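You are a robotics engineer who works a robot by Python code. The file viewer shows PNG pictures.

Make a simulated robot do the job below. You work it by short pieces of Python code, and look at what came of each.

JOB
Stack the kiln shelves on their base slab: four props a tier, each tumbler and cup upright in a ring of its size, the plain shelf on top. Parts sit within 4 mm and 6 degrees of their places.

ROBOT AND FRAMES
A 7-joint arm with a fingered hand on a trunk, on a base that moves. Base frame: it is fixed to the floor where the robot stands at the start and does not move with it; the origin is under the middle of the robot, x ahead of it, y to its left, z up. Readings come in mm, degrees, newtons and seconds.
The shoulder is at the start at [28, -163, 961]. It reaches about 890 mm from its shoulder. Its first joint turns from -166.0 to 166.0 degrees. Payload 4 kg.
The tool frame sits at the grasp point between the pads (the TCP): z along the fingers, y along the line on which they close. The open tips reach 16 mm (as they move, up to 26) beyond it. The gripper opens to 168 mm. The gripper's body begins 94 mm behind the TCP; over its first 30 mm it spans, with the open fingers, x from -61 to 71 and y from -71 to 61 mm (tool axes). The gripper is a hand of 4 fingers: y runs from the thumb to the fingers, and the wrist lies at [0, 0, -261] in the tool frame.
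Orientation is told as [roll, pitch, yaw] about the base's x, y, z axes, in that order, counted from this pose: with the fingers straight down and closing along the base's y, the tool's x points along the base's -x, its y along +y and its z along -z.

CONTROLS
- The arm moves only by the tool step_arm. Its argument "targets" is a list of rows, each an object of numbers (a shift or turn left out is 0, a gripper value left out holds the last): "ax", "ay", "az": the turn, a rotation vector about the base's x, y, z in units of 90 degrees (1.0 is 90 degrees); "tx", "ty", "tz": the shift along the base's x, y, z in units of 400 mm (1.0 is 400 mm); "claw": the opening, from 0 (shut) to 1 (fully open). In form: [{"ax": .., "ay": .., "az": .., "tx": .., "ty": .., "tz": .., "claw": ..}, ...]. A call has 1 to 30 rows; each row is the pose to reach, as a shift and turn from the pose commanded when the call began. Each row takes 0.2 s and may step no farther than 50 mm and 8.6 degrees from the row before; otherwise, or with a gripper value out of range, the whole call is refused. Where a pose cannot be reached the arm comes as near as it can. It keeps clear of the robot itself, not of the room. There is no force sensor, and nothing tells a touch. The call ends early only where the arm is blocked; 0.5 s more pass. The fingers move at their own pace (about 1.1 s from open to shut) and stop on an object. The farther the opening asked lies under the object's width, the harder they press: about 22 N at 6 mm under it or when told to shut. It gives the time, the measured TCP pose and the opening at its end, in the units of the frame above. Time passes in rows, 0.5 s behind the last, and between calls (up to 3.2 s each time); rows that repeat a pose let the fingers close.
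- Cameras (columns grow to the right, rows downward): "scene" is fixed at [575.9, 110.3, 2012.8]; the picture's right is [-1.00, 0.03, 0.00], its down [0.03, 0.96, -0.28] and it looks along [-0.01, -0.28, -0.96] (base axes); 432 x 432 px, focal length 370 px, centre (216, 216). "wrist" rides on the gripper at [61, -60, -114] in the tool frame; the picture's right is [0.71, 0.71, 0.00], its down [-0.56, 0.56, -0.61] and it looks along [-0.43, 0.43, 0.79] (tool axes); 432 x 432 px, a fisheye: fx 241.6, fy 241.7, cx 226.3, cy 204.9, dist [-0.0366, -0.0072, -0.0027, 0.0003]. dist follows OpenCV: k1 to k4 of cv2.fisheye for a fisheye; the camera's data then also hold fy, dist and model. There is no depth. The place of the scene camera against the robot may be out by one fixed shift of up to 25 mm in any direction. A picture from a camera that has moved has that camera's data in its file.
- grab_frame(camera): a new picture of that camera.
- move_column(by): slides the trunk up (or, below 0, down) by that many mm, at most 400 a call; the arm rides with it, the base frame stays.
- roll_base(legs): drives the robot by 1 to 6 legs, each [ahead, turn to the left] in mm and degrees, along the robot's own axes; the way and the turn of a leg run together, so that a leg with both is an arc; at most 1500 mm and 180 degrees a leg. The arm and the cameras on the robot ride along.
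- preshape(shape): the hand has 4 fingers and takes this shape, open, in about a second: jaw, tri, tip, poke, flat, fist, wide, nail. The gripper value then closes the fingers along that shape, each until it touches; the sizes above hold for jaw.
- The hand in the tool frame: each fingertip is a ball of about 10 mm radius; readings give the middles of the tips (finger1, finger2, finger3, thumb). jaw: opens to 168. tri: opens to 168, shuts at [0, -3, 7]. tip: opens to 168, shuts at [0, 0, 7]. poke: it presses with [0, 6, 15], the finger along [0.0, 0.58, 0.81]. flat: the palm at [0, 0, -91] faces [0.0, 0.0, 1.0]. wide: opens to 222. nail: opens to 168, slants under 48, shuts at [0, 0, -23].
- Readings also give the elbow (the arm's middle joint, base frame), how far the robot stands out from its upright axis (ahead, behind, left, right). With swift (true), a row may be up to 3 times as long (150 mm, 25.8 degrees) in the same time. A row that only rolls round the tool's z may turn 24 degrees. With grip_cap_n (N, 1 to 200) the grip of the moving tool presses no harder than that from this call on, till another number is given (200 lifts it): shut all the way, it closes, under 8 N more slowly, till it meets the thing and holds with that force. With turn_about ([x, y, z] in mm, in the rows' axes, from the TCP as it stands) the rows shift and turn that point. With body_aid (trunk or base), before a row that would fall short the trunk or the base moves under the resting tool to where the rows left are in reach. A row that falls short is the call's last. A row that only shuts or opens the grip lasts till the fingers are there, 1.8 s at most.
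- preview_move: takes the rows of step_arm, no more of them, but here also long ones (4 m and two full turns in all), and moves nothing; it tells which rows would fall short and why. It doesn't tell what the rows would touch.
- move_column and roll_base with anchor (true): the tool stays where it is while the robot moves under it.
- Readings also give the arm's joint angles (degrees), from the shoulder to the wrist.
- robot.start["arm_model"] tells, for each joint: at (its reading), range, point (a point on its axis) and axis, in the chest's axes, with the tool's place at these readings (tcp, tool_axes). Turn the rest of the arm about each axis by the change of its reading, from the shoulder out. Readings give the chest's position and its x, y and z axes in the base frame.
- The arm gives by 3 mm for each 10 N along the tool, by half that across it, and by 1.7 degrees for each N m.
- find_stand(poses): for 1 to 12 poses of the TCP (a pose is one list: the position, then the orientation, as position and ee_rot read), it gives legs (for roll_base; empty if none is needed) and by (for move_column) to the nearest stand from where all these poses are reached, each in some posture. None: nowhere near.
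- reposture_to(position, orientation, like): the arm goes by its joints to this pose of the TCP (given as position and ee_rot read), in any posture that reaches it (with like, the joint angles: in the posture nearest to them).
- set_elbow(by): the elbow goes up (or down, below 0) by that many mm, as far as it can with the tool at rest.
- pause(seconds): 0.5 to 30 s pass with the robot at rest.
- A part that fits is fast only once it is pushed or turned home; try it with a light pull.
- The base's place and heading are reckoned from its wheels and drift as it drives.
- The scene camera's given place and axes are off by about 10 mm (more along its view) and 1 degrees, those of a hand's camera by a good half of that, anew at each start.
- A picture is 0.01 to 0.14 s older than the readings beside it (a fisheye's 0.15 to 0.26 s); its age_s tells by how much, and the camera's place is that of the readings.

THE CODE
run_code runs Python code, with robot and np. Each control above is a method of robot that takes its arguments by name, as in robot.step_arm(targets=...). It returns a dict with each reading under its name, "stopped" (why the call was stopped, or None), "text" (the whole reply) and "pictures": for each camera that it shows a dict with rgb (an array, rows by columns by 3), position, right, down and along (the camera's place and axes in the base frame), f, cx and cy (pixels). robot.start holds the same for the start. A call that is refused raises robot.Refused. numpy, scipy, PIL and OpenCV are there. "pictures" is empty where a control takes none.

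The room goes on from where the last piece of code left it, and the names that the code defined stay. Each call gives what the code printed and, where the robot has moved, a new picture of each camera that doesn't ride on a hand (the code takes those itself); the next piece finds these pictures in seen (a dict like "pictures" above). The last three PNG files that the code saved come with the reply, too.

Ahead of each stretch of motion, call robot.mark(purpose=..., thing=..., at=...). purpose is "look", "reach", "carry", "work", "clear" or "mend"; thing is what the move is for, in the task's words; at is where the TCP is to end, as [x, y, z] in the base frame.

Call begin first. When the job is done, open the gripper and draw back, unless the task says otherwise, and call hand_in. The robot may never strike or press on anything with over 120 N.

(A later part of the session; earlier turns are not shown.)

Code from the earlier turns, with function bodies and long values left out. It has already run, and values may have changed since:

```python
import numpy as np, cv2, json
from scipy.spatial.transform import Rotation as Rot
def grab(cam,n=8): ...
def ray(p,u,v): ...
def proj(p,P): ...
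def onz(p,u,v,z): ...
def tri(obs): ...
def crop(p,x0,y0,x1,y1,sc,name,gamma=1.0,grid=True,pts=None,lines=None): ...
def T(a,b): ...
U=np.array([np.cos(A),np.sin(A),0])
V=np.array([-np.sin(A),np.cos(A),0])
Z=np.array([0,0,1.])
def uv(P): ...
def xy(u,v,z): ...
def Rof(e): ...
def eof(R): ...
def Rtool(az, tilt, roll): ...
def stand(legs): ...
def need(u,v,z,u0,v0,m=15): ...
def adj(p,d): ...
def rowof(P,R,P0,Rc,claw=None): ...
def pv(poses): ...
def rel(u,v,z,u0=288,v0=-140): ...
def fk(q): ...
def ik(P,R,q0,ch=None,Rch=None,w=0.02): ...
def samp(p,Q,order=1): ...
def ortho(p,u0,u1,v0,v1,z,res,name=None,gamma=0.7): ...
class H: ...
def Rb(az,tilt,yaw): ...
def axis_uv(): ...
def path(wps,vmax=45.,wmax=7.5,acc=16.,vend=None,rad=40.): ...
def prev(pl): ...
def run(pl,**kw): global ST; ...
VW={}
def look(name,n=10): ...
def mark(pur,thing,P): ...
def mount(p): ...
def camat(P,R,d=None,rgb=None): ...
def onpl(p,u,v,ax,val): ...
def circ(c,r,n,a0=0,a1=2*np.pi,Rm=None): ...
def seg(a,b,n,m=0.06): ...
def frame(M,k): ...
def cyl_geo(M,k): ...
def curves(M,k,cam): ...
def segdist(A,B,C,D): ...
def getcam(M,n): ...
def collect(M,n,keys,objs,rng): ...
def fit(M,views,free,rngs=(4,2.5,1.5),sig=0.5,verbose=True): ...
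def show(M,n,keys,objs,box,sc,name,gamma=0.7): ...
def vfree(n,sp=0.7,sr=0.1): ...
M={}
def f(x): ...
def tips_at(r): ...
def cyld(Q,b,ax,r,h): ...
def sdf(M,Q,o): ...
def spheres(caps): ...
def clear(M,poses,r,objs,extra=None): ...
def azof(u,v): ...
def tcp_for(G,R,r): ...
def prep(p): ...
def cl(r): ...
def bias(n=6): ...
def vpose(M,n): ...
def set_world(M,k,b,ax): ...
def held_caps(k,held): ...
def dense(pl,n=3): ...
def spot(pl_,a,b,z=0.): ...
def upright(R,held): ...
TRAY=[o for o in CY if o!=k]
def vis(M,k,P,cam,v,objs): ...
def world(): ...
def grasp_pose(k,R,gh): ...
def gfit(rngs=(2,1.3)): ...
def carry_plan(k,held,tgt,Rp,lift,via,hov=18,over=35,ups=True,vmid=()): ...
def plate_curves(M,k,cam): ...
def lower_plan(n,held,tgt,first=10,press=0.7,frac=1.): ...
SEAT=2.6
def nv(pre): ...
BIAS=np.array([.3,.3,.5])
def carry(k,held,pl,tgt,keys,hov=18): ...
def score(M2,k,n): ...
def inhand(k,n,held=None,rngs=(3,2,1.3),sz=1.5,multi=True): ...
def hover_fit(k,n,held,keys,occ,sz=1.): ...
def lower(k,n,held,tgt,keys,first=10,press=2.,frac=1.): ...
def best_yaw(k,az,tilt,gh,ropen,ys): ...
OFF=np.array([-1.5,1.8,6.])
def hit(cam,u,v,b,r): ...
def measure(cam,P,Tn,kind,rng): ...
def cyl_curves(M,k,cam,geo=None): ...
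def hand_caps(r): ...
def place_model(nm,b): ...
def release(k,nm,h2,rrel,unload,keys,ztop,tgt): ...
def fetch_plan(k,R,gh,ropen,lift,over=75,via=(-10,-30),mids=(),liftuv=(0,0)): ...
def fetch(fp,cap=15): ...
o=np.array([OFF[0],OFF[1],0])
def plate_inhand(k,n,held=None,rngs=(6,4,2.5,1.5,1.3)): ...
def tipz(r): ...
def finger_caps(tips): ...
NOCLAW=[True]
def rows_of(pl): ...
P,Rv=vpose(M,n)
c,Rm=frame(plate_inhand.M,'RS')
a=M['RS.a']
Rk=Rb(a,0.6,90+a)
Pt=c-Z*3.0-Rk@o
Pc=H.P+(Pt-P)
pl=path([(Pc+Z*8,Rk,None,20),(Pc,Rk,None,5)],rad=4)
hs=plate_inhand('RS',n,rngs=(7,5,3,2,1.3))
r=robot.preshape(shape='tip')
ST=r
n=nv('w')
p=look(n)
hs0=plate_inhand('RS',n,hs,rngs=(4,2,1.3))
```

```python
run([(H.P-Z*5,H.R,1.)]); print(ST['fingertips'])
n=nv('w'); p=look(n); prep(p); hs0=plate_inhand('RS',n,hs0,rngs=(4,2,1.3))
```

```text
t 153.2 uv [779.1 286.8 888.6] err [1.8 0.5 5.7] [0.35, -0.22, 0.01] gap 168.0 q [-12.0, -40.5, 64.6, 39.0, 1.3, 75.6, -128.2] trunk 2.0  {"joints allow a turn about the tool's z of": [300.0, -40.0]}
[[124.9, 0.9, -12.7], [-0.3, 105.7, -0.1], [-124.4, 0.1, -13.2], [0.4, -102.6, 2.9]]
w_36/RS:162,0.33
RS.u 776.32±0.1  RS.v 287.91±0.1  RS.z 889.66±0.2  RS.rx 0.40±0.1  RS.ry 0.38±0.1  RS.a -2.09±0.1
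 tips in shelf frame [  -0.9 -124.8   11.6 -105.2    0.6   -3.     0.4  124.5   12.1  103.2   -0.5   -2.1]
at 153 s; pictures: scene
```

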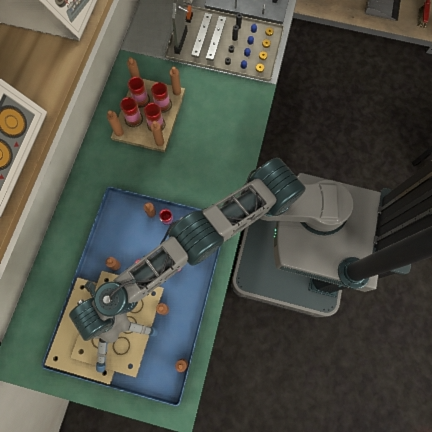

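```python
mark('carry','ring shelf',spot('SL',0,0,117))
run(path([(H.P+Z*10.5,H.R,None)],vmax=5,acc=4)); print(ST['fingertips'])
n=nv('w'); p=look(n); prep(p); hs=plate_inhand('RS',n,hs0,rngs=(6,4,2,1.3))
show(plate_inhand.M,n,['RS'],[],(0,0,432,432),2.5,'a.png')
```

```text
t 154.3 uv [777.8 287.2 892.5] err [ 0.6  1.  -0.9] [0.0, -0.0, 0.01] gap 168.0 q [-12.3, -40.0, 64.2, 39.0, 1.4, 76.4, -128.4] trunk 2.0  {"joints allow a turn about the tool's z of": [300.0, -40.0]}
[[124.9, 0.9, -12.7], [-0.4, 105.0, 1.5], [-124.4, 0.1, -13.2], [-0.2, -99.5, 3.9]]
w_37/RS:169,0.37
RS.u 775.46±0.1  RS.v 289.16±0.1  RS.z 890.75±0.2  RS.rx 0.34±0.1  RS.ry 0.55±0.2  RS.a -2.15±0.1
 tips in shelf frame [  -0.6 -124.7   14.7 -104.2    0.6   -2.1    0.6  124.5   13.9  100.3    0.1   -0.6]
at 154 s; pictures: scene, a.png
```

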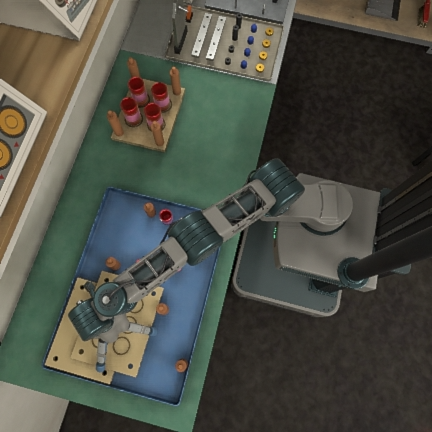

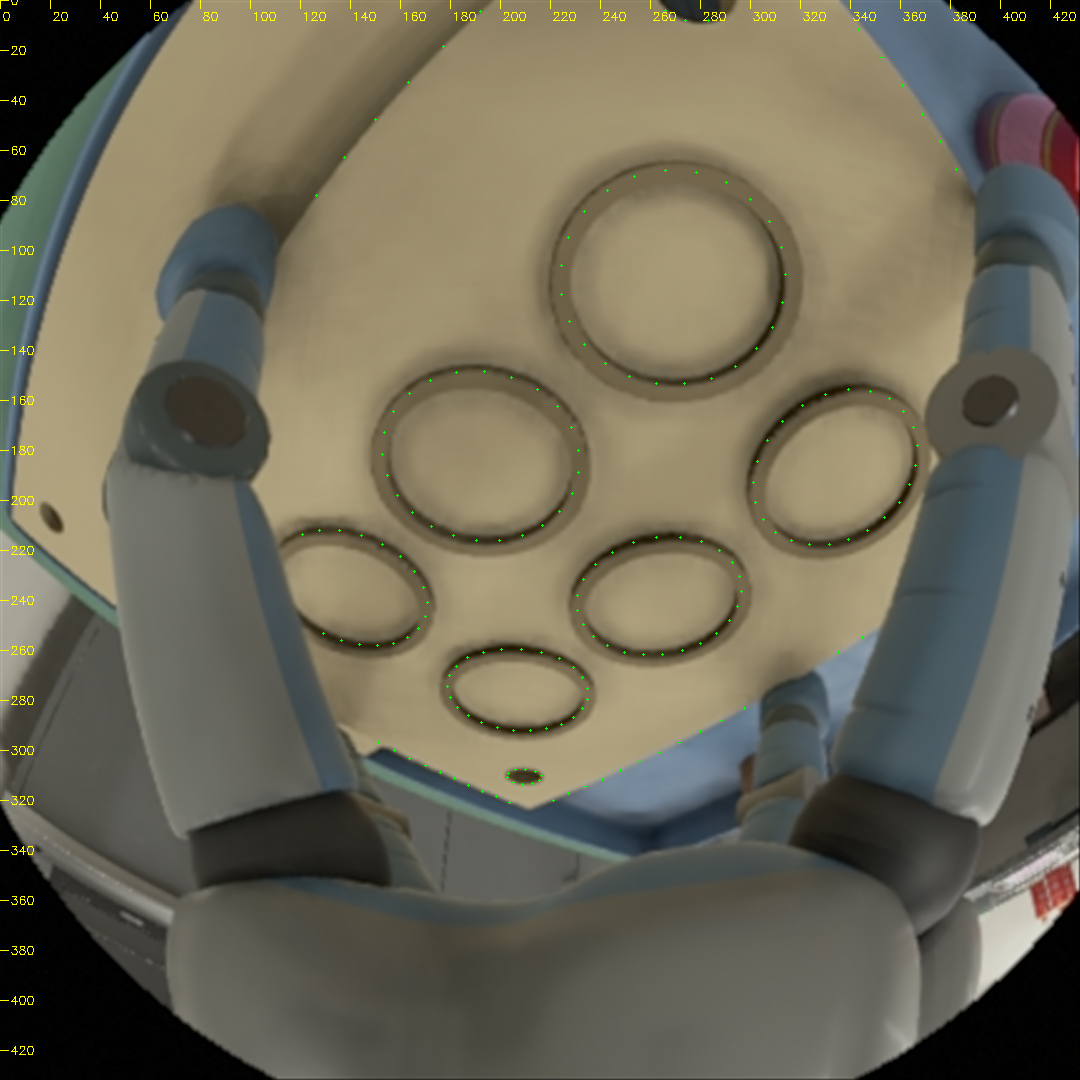

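```python
run([(H.P+Z*2.5,H.R,1.),(H.P+Z*5,H.R,1.)]); print(ST['fingertips'])
n=nv('w'); p=look(n); prep(p); hs=plate_inhand('RS',n,hs,rngs=(6,4,2,1.3))
show(plate_inhand.M,n,['RS'],[],(0,0,432,432),2.5,'a.png')
```

```text
t 155.2 uv [778.3 286.8 904. ] err [1.  0.5 5.6] [0.47, 0.16, -0.09] gap 164.5 q [-13.0, -38.8, 63.5, 38.2, -0.1, 77.9, -127.5] trunk 2.0  {"joints allow a turn about the tool's z of": [300.0, -40.0]}
[[124.9, 0.9, -12.7], [0.6, 80.2, 11.3], [-124.4, 0.1, -13.2], [0.2, -79.7, 11.0]]
w_38/RS:185,0.34
RS.u 759.76±0.1  RS.v 287.82±0.1  RS.z 890.51±0.2  RS.rx 0.01±0.1  RS.ry -4.11±0.1  RS.a -1.85±0.1
 tips in shelf frame [  16.9 -124.3   24.3  -62.9    0.7    6.5   19.6  125.    26.1   96.7   -0.1   -4.2]
at 155 s; pictures: scene, a.png
```

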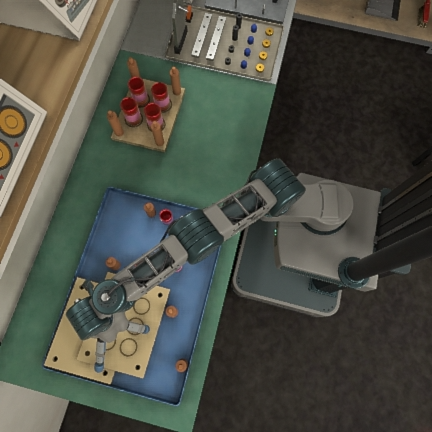

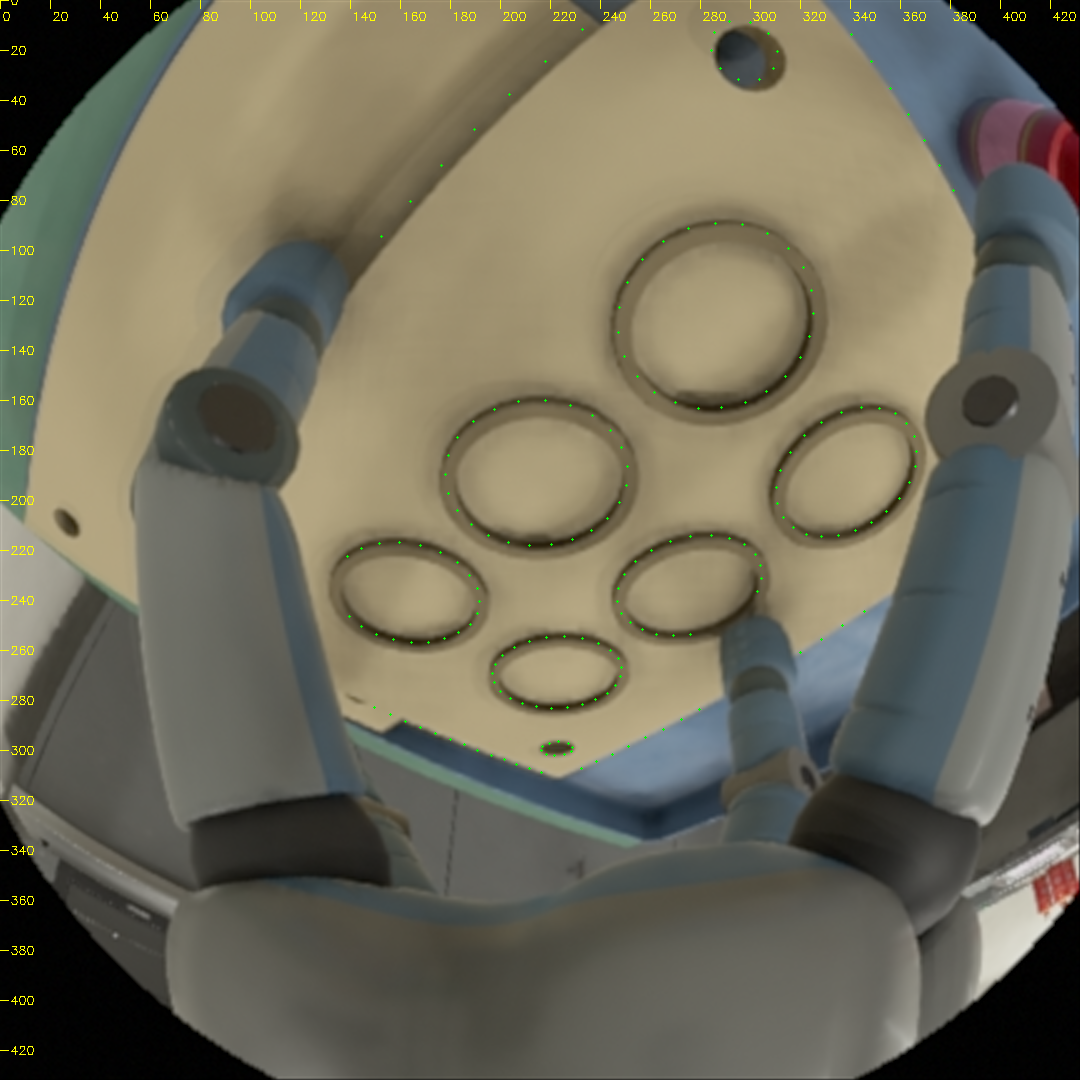

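```python
mark('mend','ring shelf',H.P+xy(9,10,3))
run(path([(H.P+xy(9,10,3),H.R,None)],vmax=6,acc=5)); print(ST['fingertips'])
r=robot.preshape(shape='wide'); ST=r; print(r['t'],r['finger_gap'],r['fingertips'],uv(np.array(r['position'])-H.P))
VW['s5']=grab('scene',16); prep(VW['s5'])
sc=getcam(M,'s5'); print(uv(onz(sc,170.5,311,M['floor']+59)))
M['RS.u'],M['RS.v']=768.,297.
n=nv('w'); p=look(n); prep(p); hs=plate_inhand('RS',n,rngs=(9,7,5,3,2,1.3))
show(plate_inhand.M,n,['RS','PS','S4'],['RS'],(0,0,432,432),2.5,'a.png')
show(plate_inhand.M,'s5',['RS','PS','S3','S4','C6','C5'],['RS'],(35,255,205,405),7,'b.png')
```

```text
t 156.3 uv [782.3 296.2 903.8] err [-4.  -0.1  2.4] [-0.02, 0.95, 0.81] gap 167.3 q [-18.7, -32.0, 66.0, 33.4, 0.3, 81.1, -129.8] trunk 2.0  {"joints allow a turn about the tool's z of": [350.0, -40.0]}
[[124.9, 0.9, -12.7], [0.1, 84.3, 9.8], [-124.4, 0.1, -13.2], [0.0, -85.1, 10.2]]
157.2 221.7 [[122.2, 0.2, -11.8], [1.0, 120.6, -11.5], [-122.2, -0.1, -11.2], [0.1, -122.0, -11.8]] [ 0.9 -0.1  0.1]
[636.6 227.1 912.4]
w_39/RS:206,0.34
RS.u 760.97±0.1  RS.v 292.46±0.1  RS.z 890.60±0.2  RS.rx 0.33±0.1  RS.ry -0.18±0.1  RS.a -1.90±0.1
 tips in shelf frame [  23.  -115.7   23.6  -96.8    6.1   21.6   24.5  128.7   21.3  145.8    5.9   23.7]
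at 157 s; pictures: scene, a.png, b.png
```

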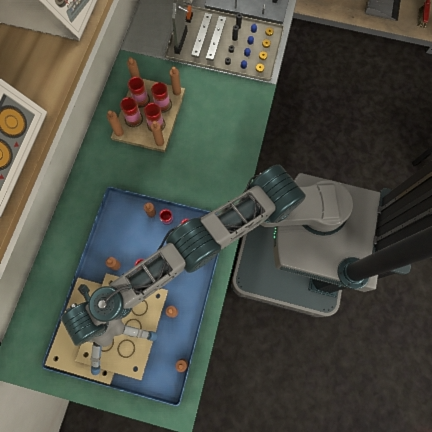

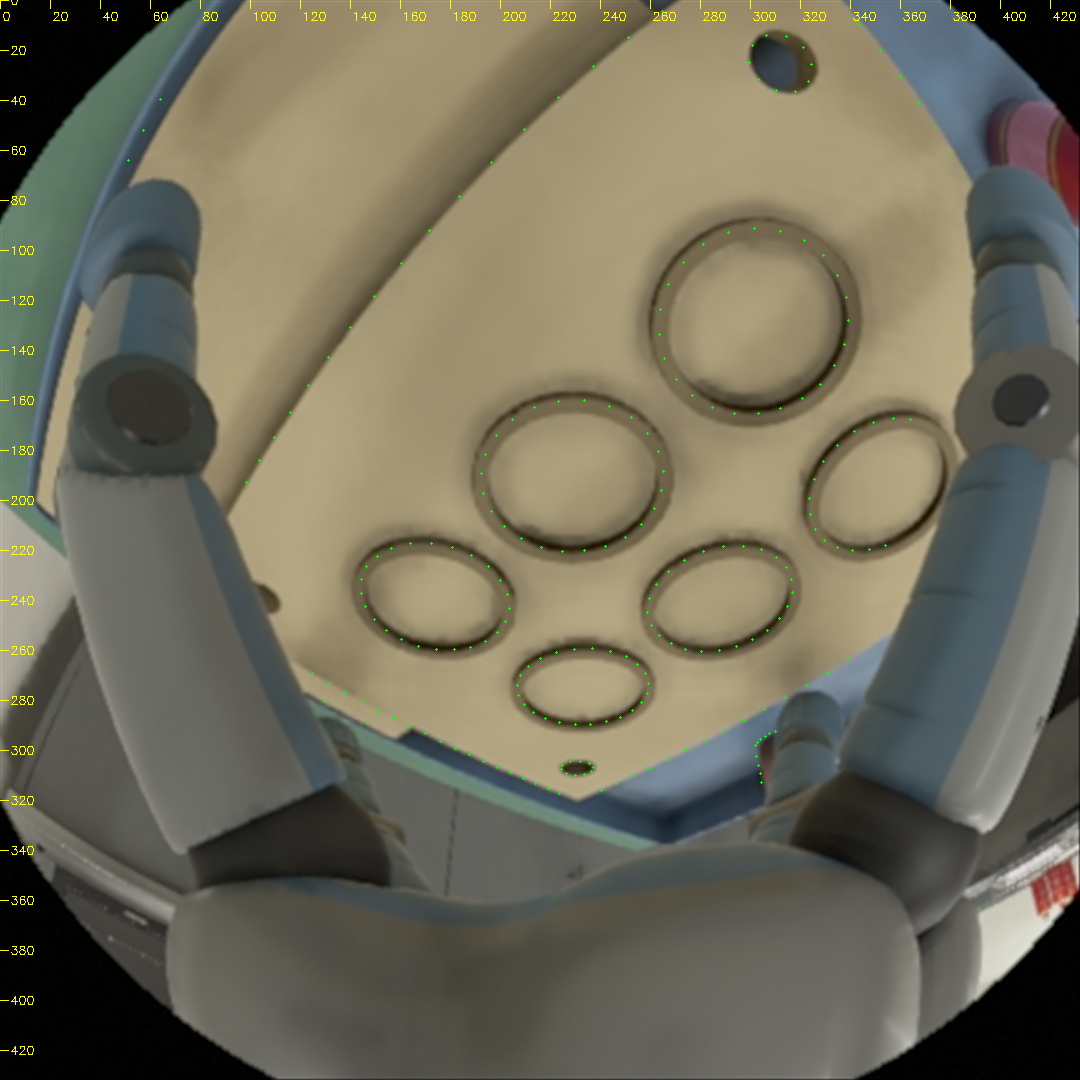

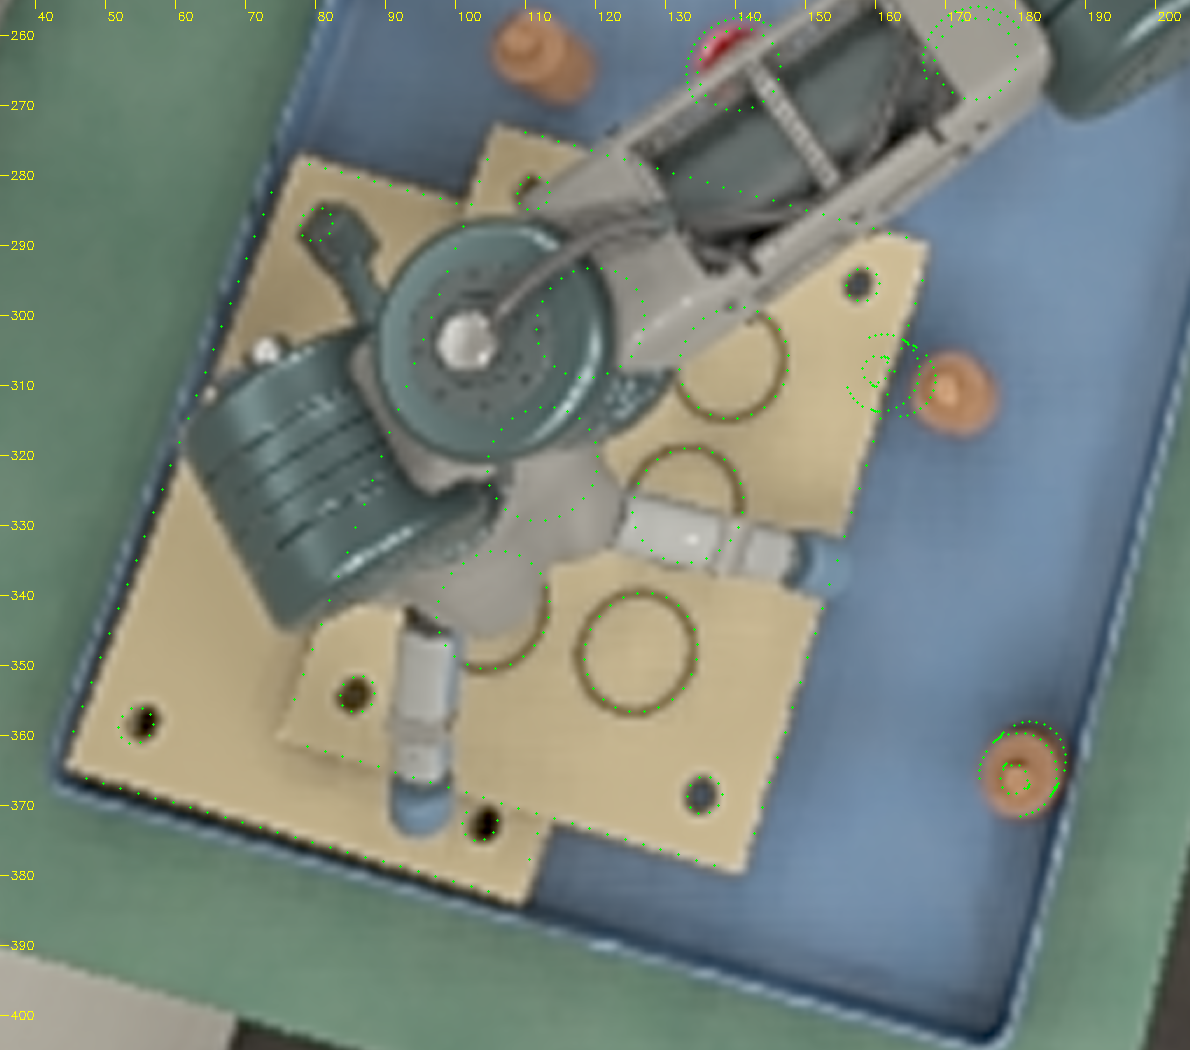

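```python
ps=grab('scene',10); pw=grab('wrist',10)
crop(ps,0,0,432,432,2.3,'a.png',0.8)
crop(pw,0,0,432,432,2.3,'b.png',0.8)
crop(ps,100,220,330,380,4.5,'c.png',0.8)
```

```text
at 157 s; pictures: a.png, b.png, c.png
```

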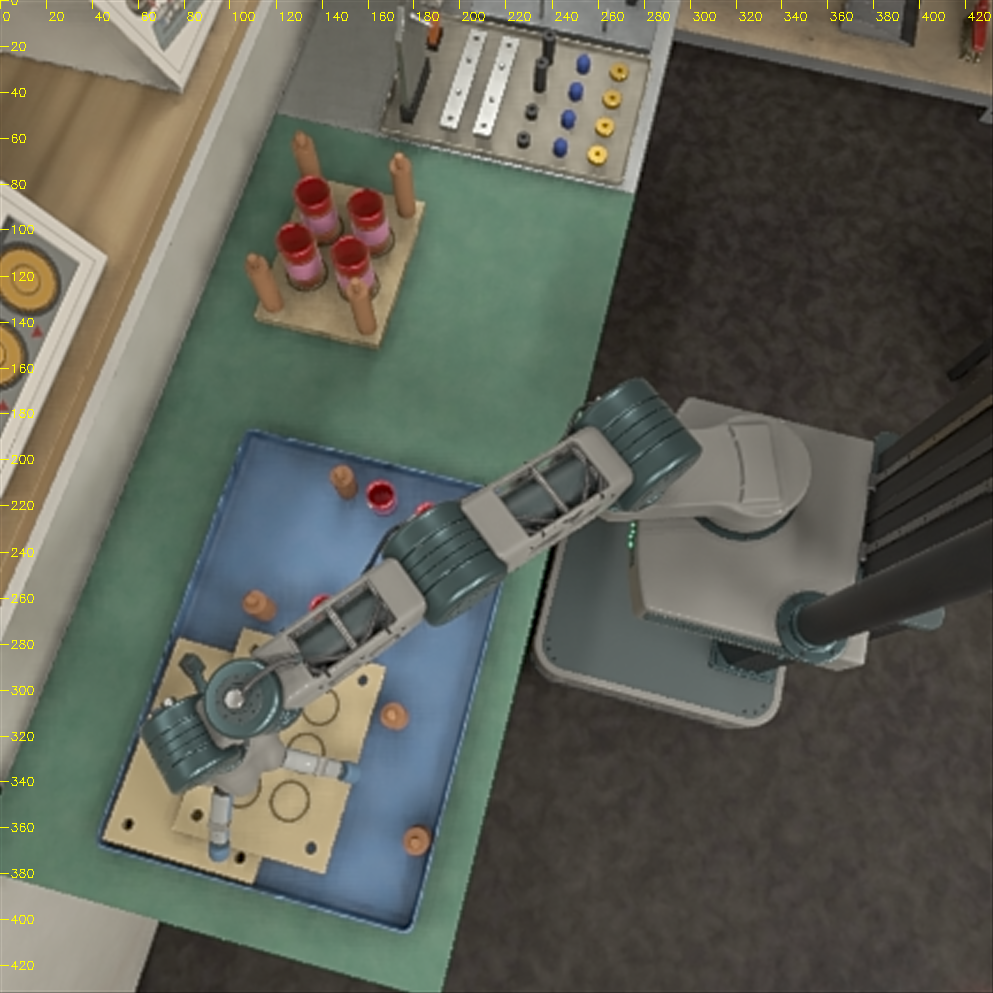

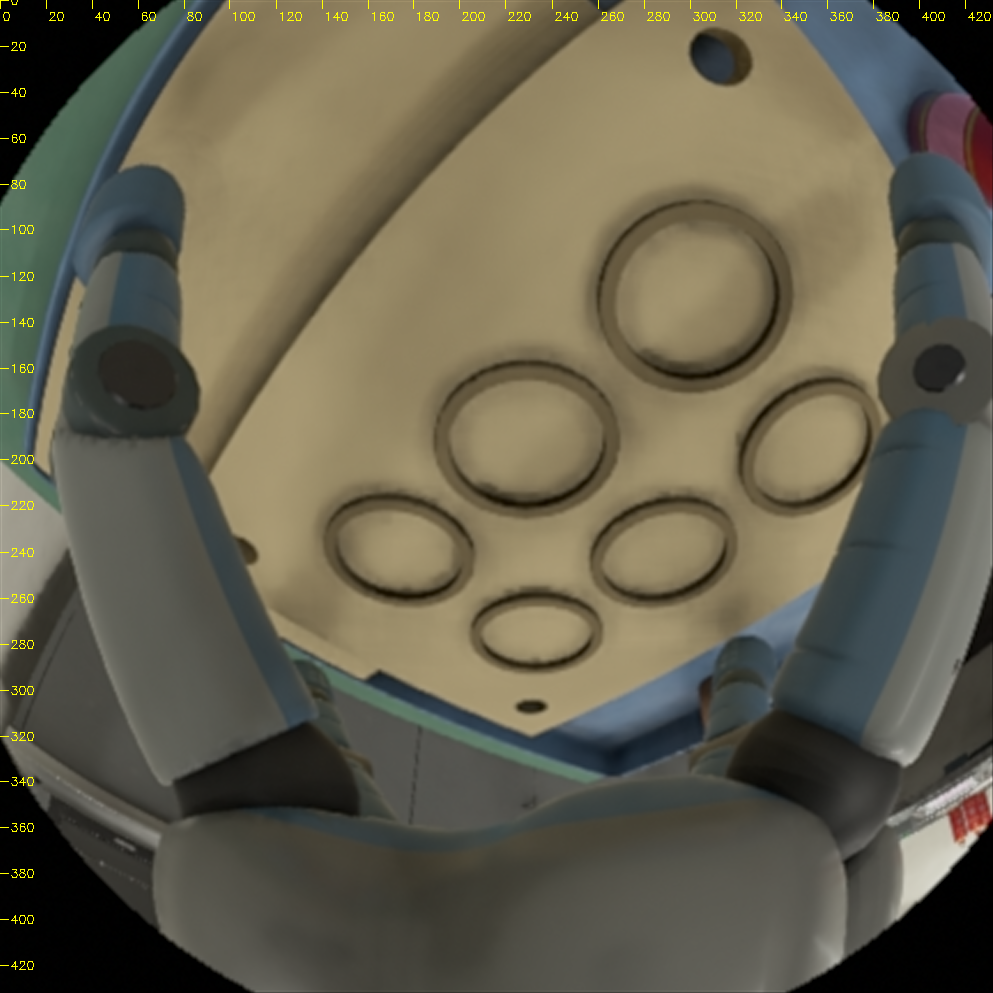

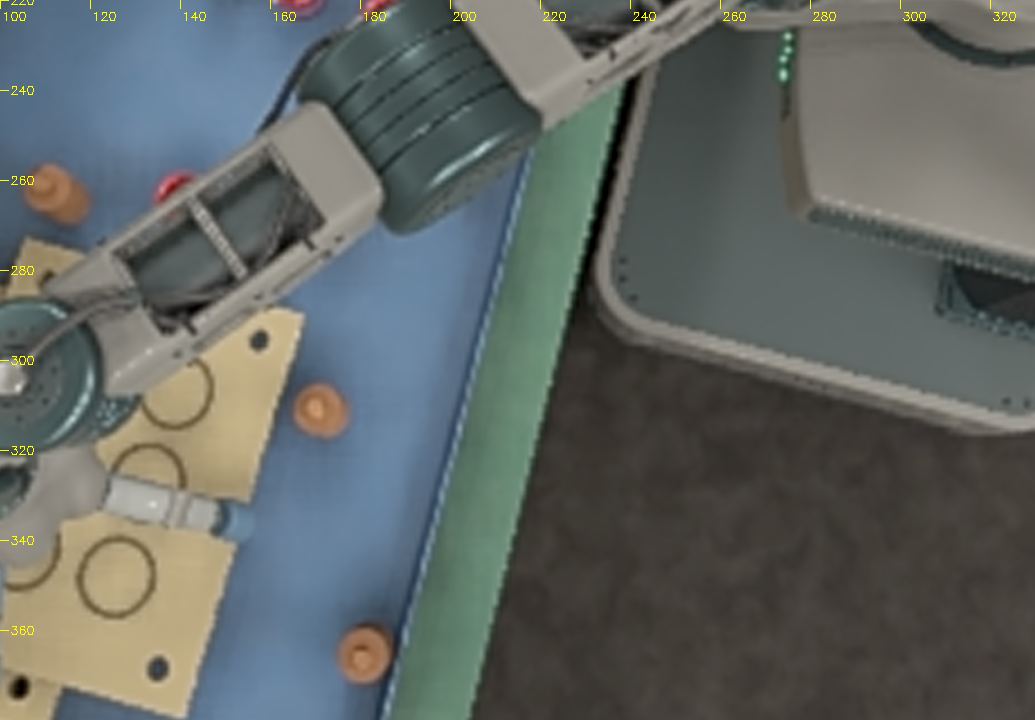

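```python
print(BIAS,OFF,SEAT)
def Re(al,az=0.,roll=0.):
    # hand pointing to bench azimuth az, pitched down by al, thumb below
    return Rb(az,90-al,az-90)@Rot.from_euler('z',roll,degrees=True).as_matrix()
print(np.round(np.stack([U,V,Z])@Re(25),2))
q=np.array(ST['joint angles'])
for nm,P,R in [('pre',xy(650,292,915),Re(25,-2)),('pick',xy(705,292,903),Re(25,-2)),('lift',xy(705,292,935),Re(0,-2)),('up',xy(705,292,1010),Re(0,-2)),('mid',xy(760,0,1040),Re(0,0)),('hov',xy(829,-402,1035),Re(0,-1)),('place',xy(829,-402,995),Re(0,-1)),('back',xy(760,-402,1000),Re(0,-1)),('PSpick',xy(760,324,890),Re(30,-1)),('PSplace',xy(829,-402,1066),Re(0,-1))]:
    out=[]
    for q0 in ([-20,-30,60,60,40,0,0],[40,-100,30,100,0,0,0],[-80,60,30,100,0,0,0],[-120,100,30,100,0,0,0],[100,-100,30,100,0,0,0]):
        qq,e=ik(P,R,np.array(q0,float),w=0.005)
        if e<1: out.append(np.round(qq).astype(int).tolist())
    print(nm,out)
```

```text
[0.3 0.3 0.5] [-1.5  1.8  6. ] 2.6
[[-0.   0.4  0.9]
 [ 1.   0.   0. ]
 [-0.   0.9 -0.4]]
pre [[-18, -86, 62, 84, 76, 25, 62], [-10, -94, 67, 72, 79, 27, 55], [-121, 55, 53, 99, 56, -7, 54], [-139, 77, 60, 81, 54, -3, 44], [-5, -99, 71, 62, 82, 27, 49]]
pick [[-19, -77, 62, 84, 72, 18, 61], [-8, -89, 69, 70, 75, 21, 53], [-114, 55, 57, 93, 53, -10, 49], [-132, 75, 64, 75, 50, -6, 39], [-3, -94, 73, 60, 77, 23, 47]]
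lift [[-104, 35, 75, 90, 84, -20, 73], [-104, 35, 75, 90, 84, -20, 73], [-122, 60, 78, 73, 77, -23, 59], [-136, 75, 84, 57, 70, -22, 46], [-104, 35, 75, 90, 84, -20, 73]]
up [[-98, 27, 59, 103, 84, -18, 71], [-98, 27, 59, 103, 84, -18, 71], [-123, 61, 64, 83, 74, -23, 54], [-139, 79, 70, 65, 68, -21, 42], [-98, 27, 59, 103, 84, -18, 71]]
mid [[-104, 100, 30, 137, 8, -77, 7], [-107, 106, 31, 134, -3, -75, -3]]
hov [[51, -41, 40, 145, 65, -101, 65], [112, -93, 46, 107, -37, -57, -32], [-57, 127, 63, 79, -77, -15, -50], [-68, 135, 67, 67, -73, -16, -42], [124, -105, 50, 97, -32, -52, -26]]
place [[54, -44, 47, 140, 53, -103, 53], [116, -96, 55, 100, -40, -59, -36], [-57, 127, 70, 75, -78, -16, -53], [-68, 135, 74, 63, -74, -16, -44], [126, -107, 58, 92, -35, -54, -30]]
back [[73, -66, 42, 147, 40, -102, 39], [83, -79, 43, 142, 43, -96, 43], [142, -114, 56, 98, -51, -52, -45]]
PSpick [[-25, -60, 63, 79, 63, 15, 54], [-14, -73, 69, 64, 66, 19, 47], [-103, 46, 59, 82, 46, -4, 40], [-118, 65, 66, 66, 43, 1, 32], [-10, -78, 73, 56, 68, 21, 42]]
PSplace [[97, -78, 36, 119, -41, -58, -37], [108, -90, 38, 111, -33, -55, -28], [-57, 127, 57, 81, -77, -15, -47], [-68, 135, 62, 69, -73, -15, -39], [122, -104, 43, 100, -29, -50, -23]]
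at 157 s; pictures: none, as the robot has not moved
```

```python
for k in ('u','v','z','a'): print(k,M['RS.'+k],plate_inhand.M['RS.'+k]); 
M['RS.u'],M['RS.v'],M['RS.a']=761.5,292.5,-1.9
M['S3.u'],M['S3.v']=635.,227.
VW['s6']=ps; prep(ps)
cam=getcam(M,'s6')
for k in ['S1','S2','S3','S4']:
    b,ax,r,h=cyl_geo(M,k); print(k,proj(cam,b+ax*h),proj(cam,b+ax*(h+20)))
M2=dict(M); fit(M2,{'s6':(['S1','S2','S3','S4'],[])},[k+a for k in ['S1','S2','S3','S4'] for a in ('.u','.v')],rngs=(2.5,1.5,1.))
show(M2,'s6',['S3','S4','RS','PS'],[],(90,270,200,390),8,'a.png')
pl=[(xy(787,296,990),H.R,1),(xy(640,260,990),Rb(0,0,0),.3),(xy(620,292,960),Re(50,-2),.3),(xy(660,292,905),Re(28,-2),.3),(xy(715,292,903),Re(26,-2),.3),(xy(722,292,948),Re(18,-2),.3),(xy(730,280,1010),Re(5,10),.3),(xy(760,200,1060),Re(0,15),.3),(xy(830,0,1060),Re(0,5),.3),(xy(840,-200,1060),Re(0,0),.3),(xy(835,-402,1035),Re(0,-1),.3),(xy(835,-402,995),Re(0,-1),.3),(xy(770,-402,995),Re(0,-1),.3)]
r=robot.preview_move(targets=rows_of(pl)); print({k:v for k,v in r.items() if k!='pictures'})
```

```text
u 768.0 760.9662984384908
v 297.0 292.4634088392404
z 890.6458655113316 890.5988608401491
a -2.2084089701757104 -1.8978789463683745
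S1 [147.8 206.7] [146.8 204.6]
S2 [110.  261.6] [108.2 260.4]
S3 [171.1 311.1] [170.3 310.7]
S4 [180.4 365.6] [179.8 366.3]
s6/S1:70,0.14 s6/S2:72,0.18 s6/S3:68,0.13 s6/S4:71,0.14
S1.u 784.29±0.5  S1.v -55.86±0.5  S2.u 844.56±0.5  S2.v 131.83±0.4  S3.u 636.98±0.6  S3.v 226.75±0.3  S4.u 572.04±0.4  S4.v 359.56±0.5
{'stopped': None, 'text': 'every row is in reach\nfingertips at the last pose, as now bent (base frame): [[658.0, -474.0, 996.0], [624.0, -591.0, 1116.0], [589.0, -708.0, 995.0], [624.0, -591.0, 873.0]]', 'every row is in reach': '', 'fingertips at the last pose, as now bent (base frame)': [[658.0, -474.0, 996.0], [624.0, -591.0, 1116.0], [589.0, -708.0, 995.0], [624.0, -591.0, 873.0]]}
at 157 s; pictures: scene, a.png
```

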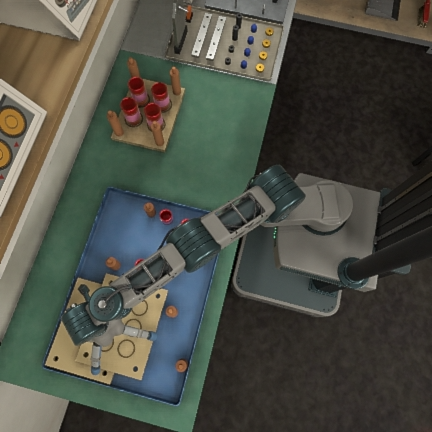

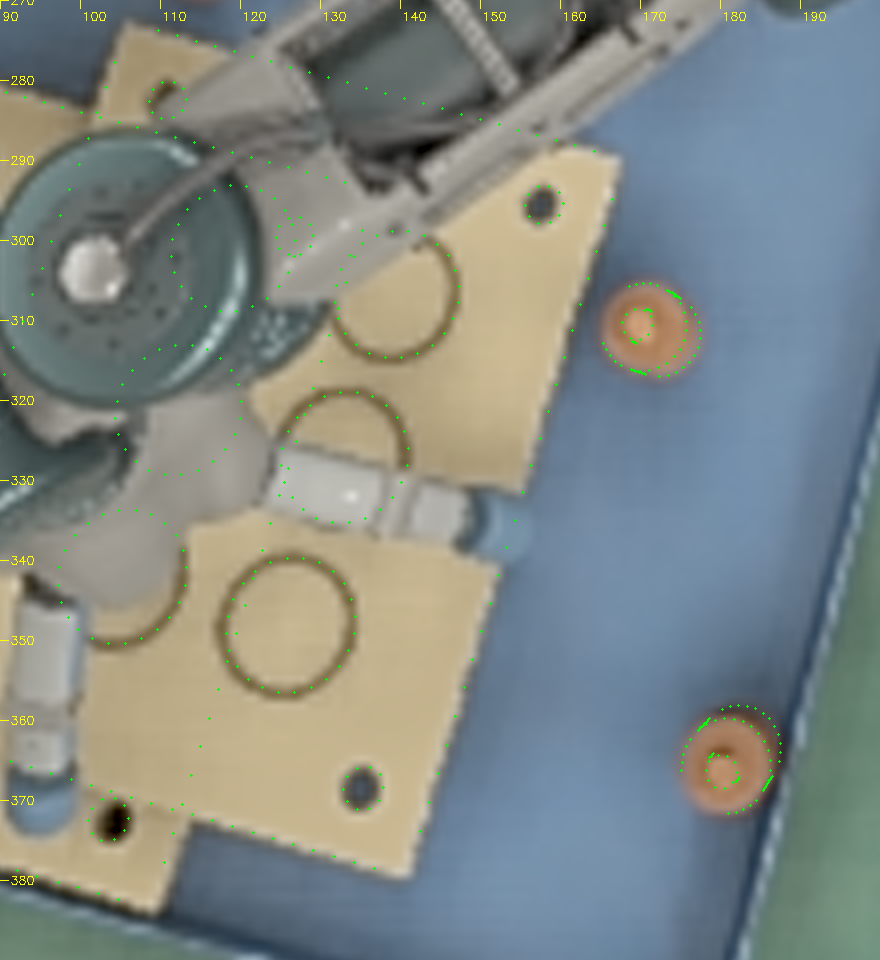

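```python
M['S3.u'],M['S3.v']=637.8,227.0; M['S4.u'],M['S4.v']=573.,359.6; M['RS.u']=761.0
NOCLAW[0]=False
R=Rb(0,0,45); Pg=grasp_pose('S4',R,41)-BIAS
pl=path([(H.P+Z*70+xy(-20,5,0),H.R,None),(Pg+Z*85+xy(8,-3,0),R,None)],rad=40)
print(len(pl),prev(pl),clear(M,dense(pl)[3:],122,world()))
mark('reach','short prop that stands in the way of the shelf',Pg); run(pl)
ST=robot.preshape(shape='jaw'); H.claw=1.; print(ST['fingertips'],uv(ST['position']))
n=nv('v'); p=look(n); prep(p)
M2=dict(M); fit(M2,{n:(['S4','S3','RS'],['S4','S3','RS'])},vfree(n,.7,.1)+['S4.u','S4.v','S3.u','S3.v','RS.u','RS.v','RS.a'],verbose=2)
show(M2,n,['S4','S3','RS','PS'],['S4','S3','RS'],(0,0,432,360),2.4,'a.png')
```

```text
10 every row is in reach (26.3, 'RS')
t 159.6 uv [580.6 353.8 984.9] err [-0.4 -0.1 -0. ] [0.1, -0.17, 0.2] gap 221.6 q [-6.8, -73.1, 59.7, 30.3, 33.1, 89.8, -89.8] trunk 2.0  {"joints allow a turn about the tool's z of": [310.0, -180.0]}
[[94.8, 0.1, 6.8], [-0.2, 94.1, 5.2], [-93.3, -0.6, 6.2], [-0.2, -93.1, 6.7]] [582.2 354.3 987.2]
v_40/S4:71,0.24 v_40/S3:52,0.16 v_40/RS:128,0.11
v_40.0 -0.00±0.7  v_40.1 -0.00±0.7  v_40.2 0.02±0.4  v_40.3 -0.01±0.1  v_40.4 -0.02±0.1  v_40.5 0.00±0.1  S4.u 572.56±0.7  S4.v 358.48±0.8  S3.u 636.81±0.8  S3.v 225.72±0.7  RS.u 763.11±0.7  RS.v 292.50±0.8  RS.a -1.68±0.2
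at 161 s; pictures: scene, a.png
```

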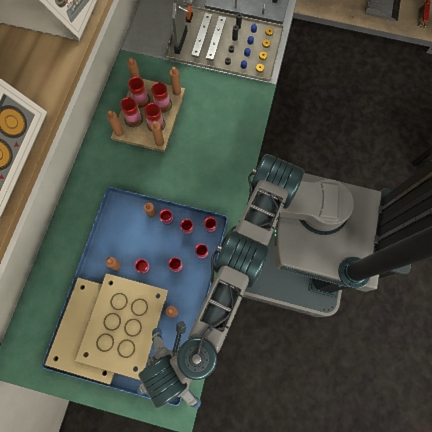

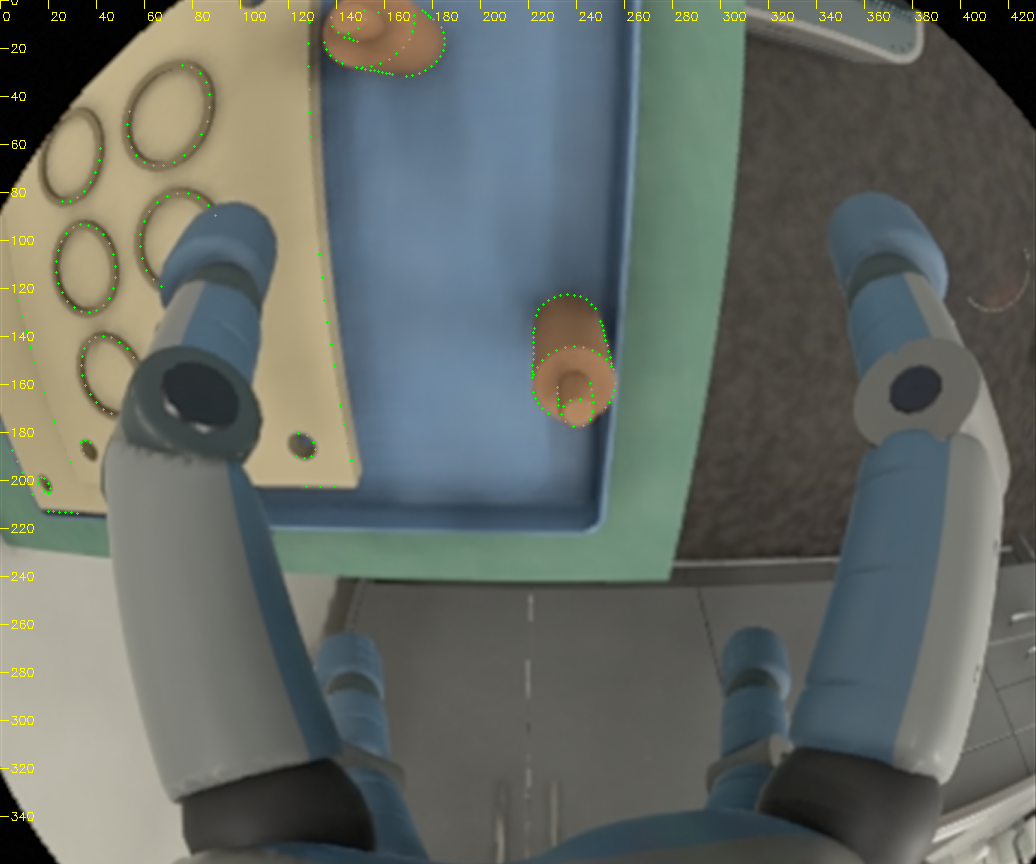

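```python
M['S4.u'],M['S4.v']=572.7,358.8; M['S3.u'],M['S3.v']=637.2,226.3; M['RS.u']=762.3; M['RS.a']=-1.8
R=Rb(0,0,45); Pg=grasp_pose('S4',R,41)-BIAS
pl=path([(Pg+Z*35,R,cl(42),24),(Pg,R,cl(34),16)],rad=15)
print(len(pl),prev(pl),clear(M,dense(pl),None,world()))
run(pl); run([(Pg,R,0.)]*2,grip_cap_n=15); print(ST['fingertips'])
n=nv('g'); p=look(n); prep(p); held=inhand('S4',n,sz=1.)
show(inhand.M,n,['S4'],['S4'],(100,60,360,300),3.5,'a.png')
```

```text
6 every row is in reach (7.4, 'S4')
t 163.0 uv [573.8 356.1 900.1] err [1.1 0.  0.2] [0.05, -0.09, 0.4] gap 49.2 q [0.1, -81.4, 78.5, 11.5, 33.4, 89.9, -89.0] trunk -2.0  {"joints allow a turn about the tool's z of": [310.0, -180.0]}
t 164.5 uv [573.8 356.1 899.7] err [ 1.1  0.  -0.2] [0.05, -0.09, 0.4] gap 24.8 q [0.1, -81.4, 78.6, 11.4, 33.4, 89.9, -89.0] trunk -2.0  {"joints allow a turn about the tool's z of": [310.0, -180.0]}
[[22.3, 0.2, 6.4], [0.6, 22.4, 6.8], [-21.3, -0.2, 6.8], [0.5, -20.0, 6.1]]
 S4 q=0.80 world [572.4 357.6 853.6] [-1.   0.9] | tool: foot [-0.   1.4 46.3] tilt [-0.1  1.4] at tips [-0.   2.4]
at 165 s; pictures: scene, a.png
```

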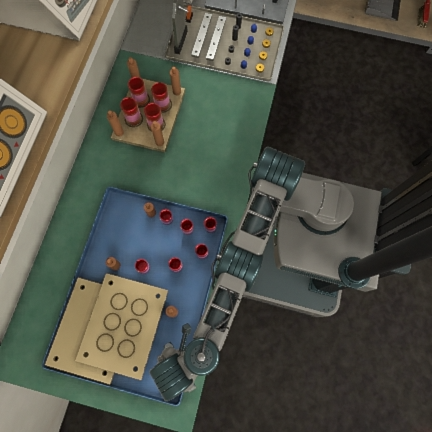

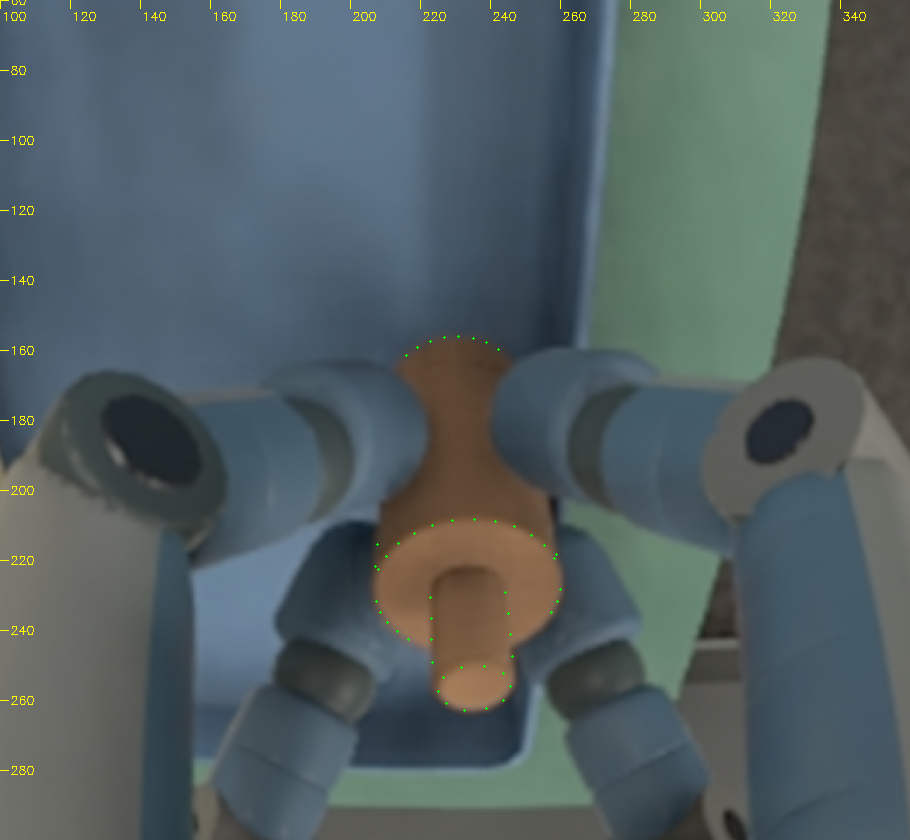

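```python
TRAY.remove('S4')
tgt=xy(800,35,M['floor']); Rp=Rb(0,0,0); Pp=tgt-Rp@held[0]-BIAS*[1,1,0]
pl=path([(H.P+Z*105,H.R,None),(Pp+Z*100+xy(-15,25,0),Rp,None),(Pp+Z*12,Rp,None,30),(Pp,Rp,None,6)],rad=45)
print(len(pl),prev(pl),clear(M,dense(pl)[2:],22,world(),held_caps('S4',held)))
mark('carry','short prop, out of the way of the shelf',Pp); run(pl); print(ST['fingertips'])
n=nv('d'); p=look(n); prep(p); h2=inhand('S4',n,held,sz=2.)
show(inhand.M,n,['S4'],['S4'],(60,20,400,320),3,'a.png')
```

```text
18 every row is in reach (22.0, 'S1')
t 168.6 uv [800.9  34.2 900. ] err [1.1 1.  0.2] [-0.17, 0.15, -0.1] gap 24.7 q [47.4, -92.2, 78.0, 12.2, 47.0, 90.0, -93.8] trunk -2.0  {"joints allow a turn about the tool's z of": [300.0, -190.0]}
[[22.3, 0.2, 6.4], [0.6, 22.4, 6.8], [-21.3, -0.2, 6.8], [0.5, -20.0, 6.1]]
 S4 q=0.78 world [801.4  34.8 854.5] [0.3 1.4] | tool: foot [ 0.1  1.3 45.7] tilt [-0.2  1.3] at tips [-0.   2.2]
at 169 s; pictures: scene, a.png
```

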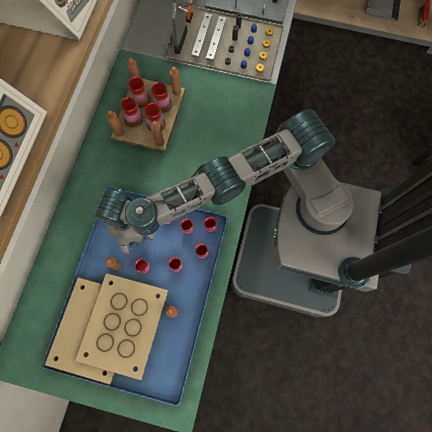

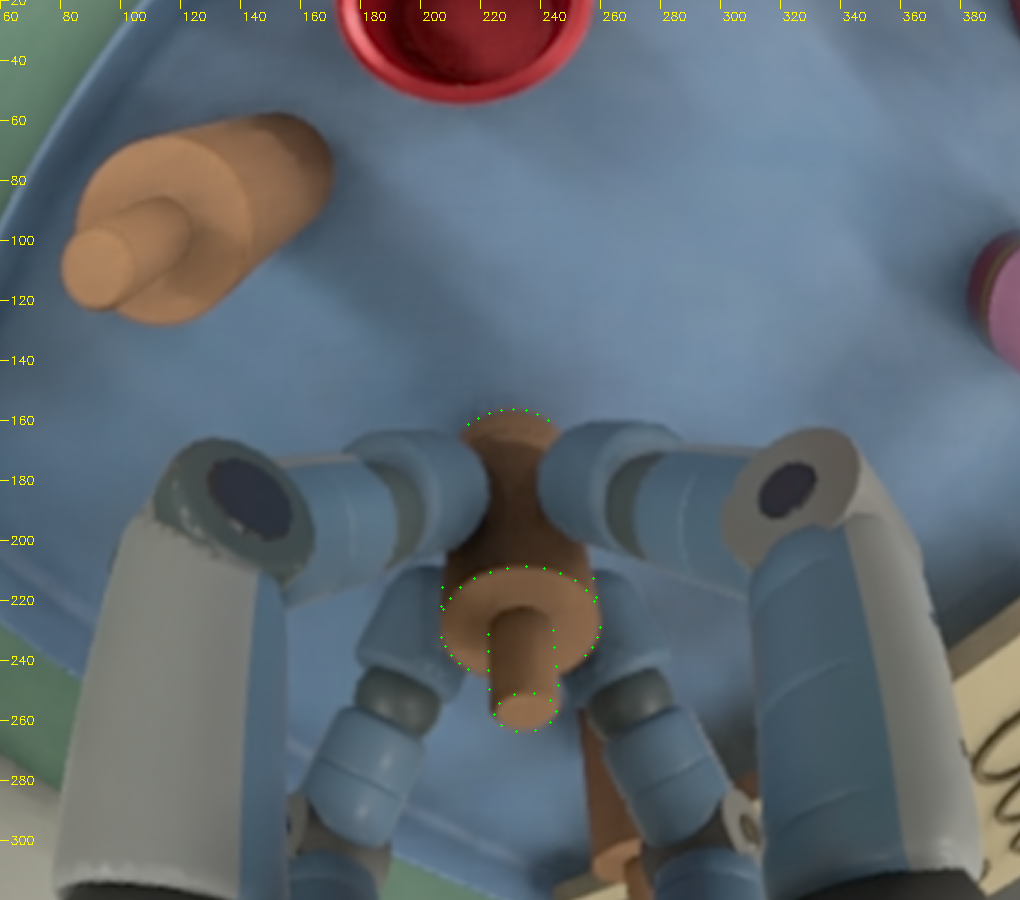

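```python
M['S4.u'],M['S4.v']=801.2,34.8
mark('clear','short prop',H.P+Z*60); run([(H.P,H.R,cl(34))])
n=nv('r'); p=look(n); prep(p); M2=dict(M); fit(M2,{n:(['S4'],[])},['S4.u','S4.v']); M['S4.u'],M['S4.v']=M2['S4.u'],M2['S4.v']
TRAY.append('S4'); fetch_plan.last='S4'
fp=fetch_plan('S3',Rb(0,0,-45),50,33,70,over=70,via=(15,-15))
if fp['ok']:
    pl=fp['pl']; mark('reach','second short prop that stands in the way of the shelf',pl[-1][0]); run(pl); run([(pl[-1][0],pl[-1][1],0.)]*2,grip_cap_n=15); print(ST['fingertips'])
    n=nv('g'); p=look(n); prep(p); held=inhand('S3',n,sz=1.)
    show(inhand.M,n,['S3','RS'],['S3'],(0,0,432,360),2.4,'a.png')
```

```text
t 169.7 uv [800.8  34.2 900.5] err [1.  1.  0.7] [-0.17, 0.15, -0.1] gap 49.0 q [47.4, -92.2, 77.9, 12.3, 47.0, 90.0, -93.8] trunk -2.0  {"joints allow a turn about the tool's z of": [300.0, -190.0]}
r_43/S4:65,0.21
S4.u 801.56±0.1  S4.v 35.38±0.1
14 leave (21.8, 'S1') (7.5, 'S4') others (2.4, 'RS') self (6.5, 'S3')
every row is in reach
at 170 s; pictures: scene
```

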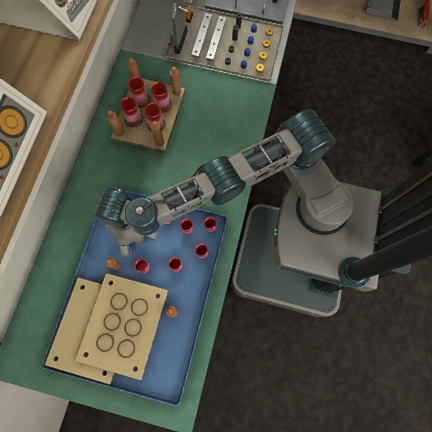

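```python
fp=fetch_plan('S3',Rb(0,0,-45),51.5,33,70,over=70,via=(15,-15))
if fp['ok']:
    pl=fp['pl']; mark('reach','second short prop that stands in the way of the shelf',pl[-1][0]); run(pl); run([(pl[-1][0],pl[-1][1],0.)]*2,grip_cap_n=15); print(ST['fingertips'])
    n=nv('g'); p=look(n); prep(p); held=inhand('S3',n,sz=1.)
    show(inhand.M,n,['S3','RS'],['S3'],(0,0,432,360),2.4,'a.png')
```

```text
14 leave (21.8, 'S1') (7.5, 'S4') others (3.9, 'RS') self (6.5, 'S3')
every row is in reach
t 173.0 uv [634.8 225.1 910.7] err [ 0.1 -0.6  0.3] [0.09, 0.05, -0.0] gap 44.9 q [23.8, -98.2, 75.9, 14.0, 69.6, 90.1, -41.7] trunk -2.0  {"joints allow a turn about the tool's z of": [220.0, -260.0]}
t 174.6 uv [635.6 226.3 911.3] err [0.9 0.5 0.9] [0.09, 0.05, -0.0] gap 24.2 q [23.8, -98.1, 76.1, 13.8, 69.6, 90.1, -41.7] trunk -2.0  {"joints allow a turn about the tool's z of": [220.0, -260.0]}
[[22.0, 0.5, 5.9], [0.4, 23.4, 7.4], [-22.4, 0.3, 5.5], [-0.3, -20.3, 6.8]]
 S3 q=0.65 world [638.1 226.6 853.9] [1.3 0.9] | tool: foot [-1.6  1.4 57.3] tilt [-0.2  1.5] at tips [-1.7  2.7]
at 175 s; pictures: scene, a.png
```

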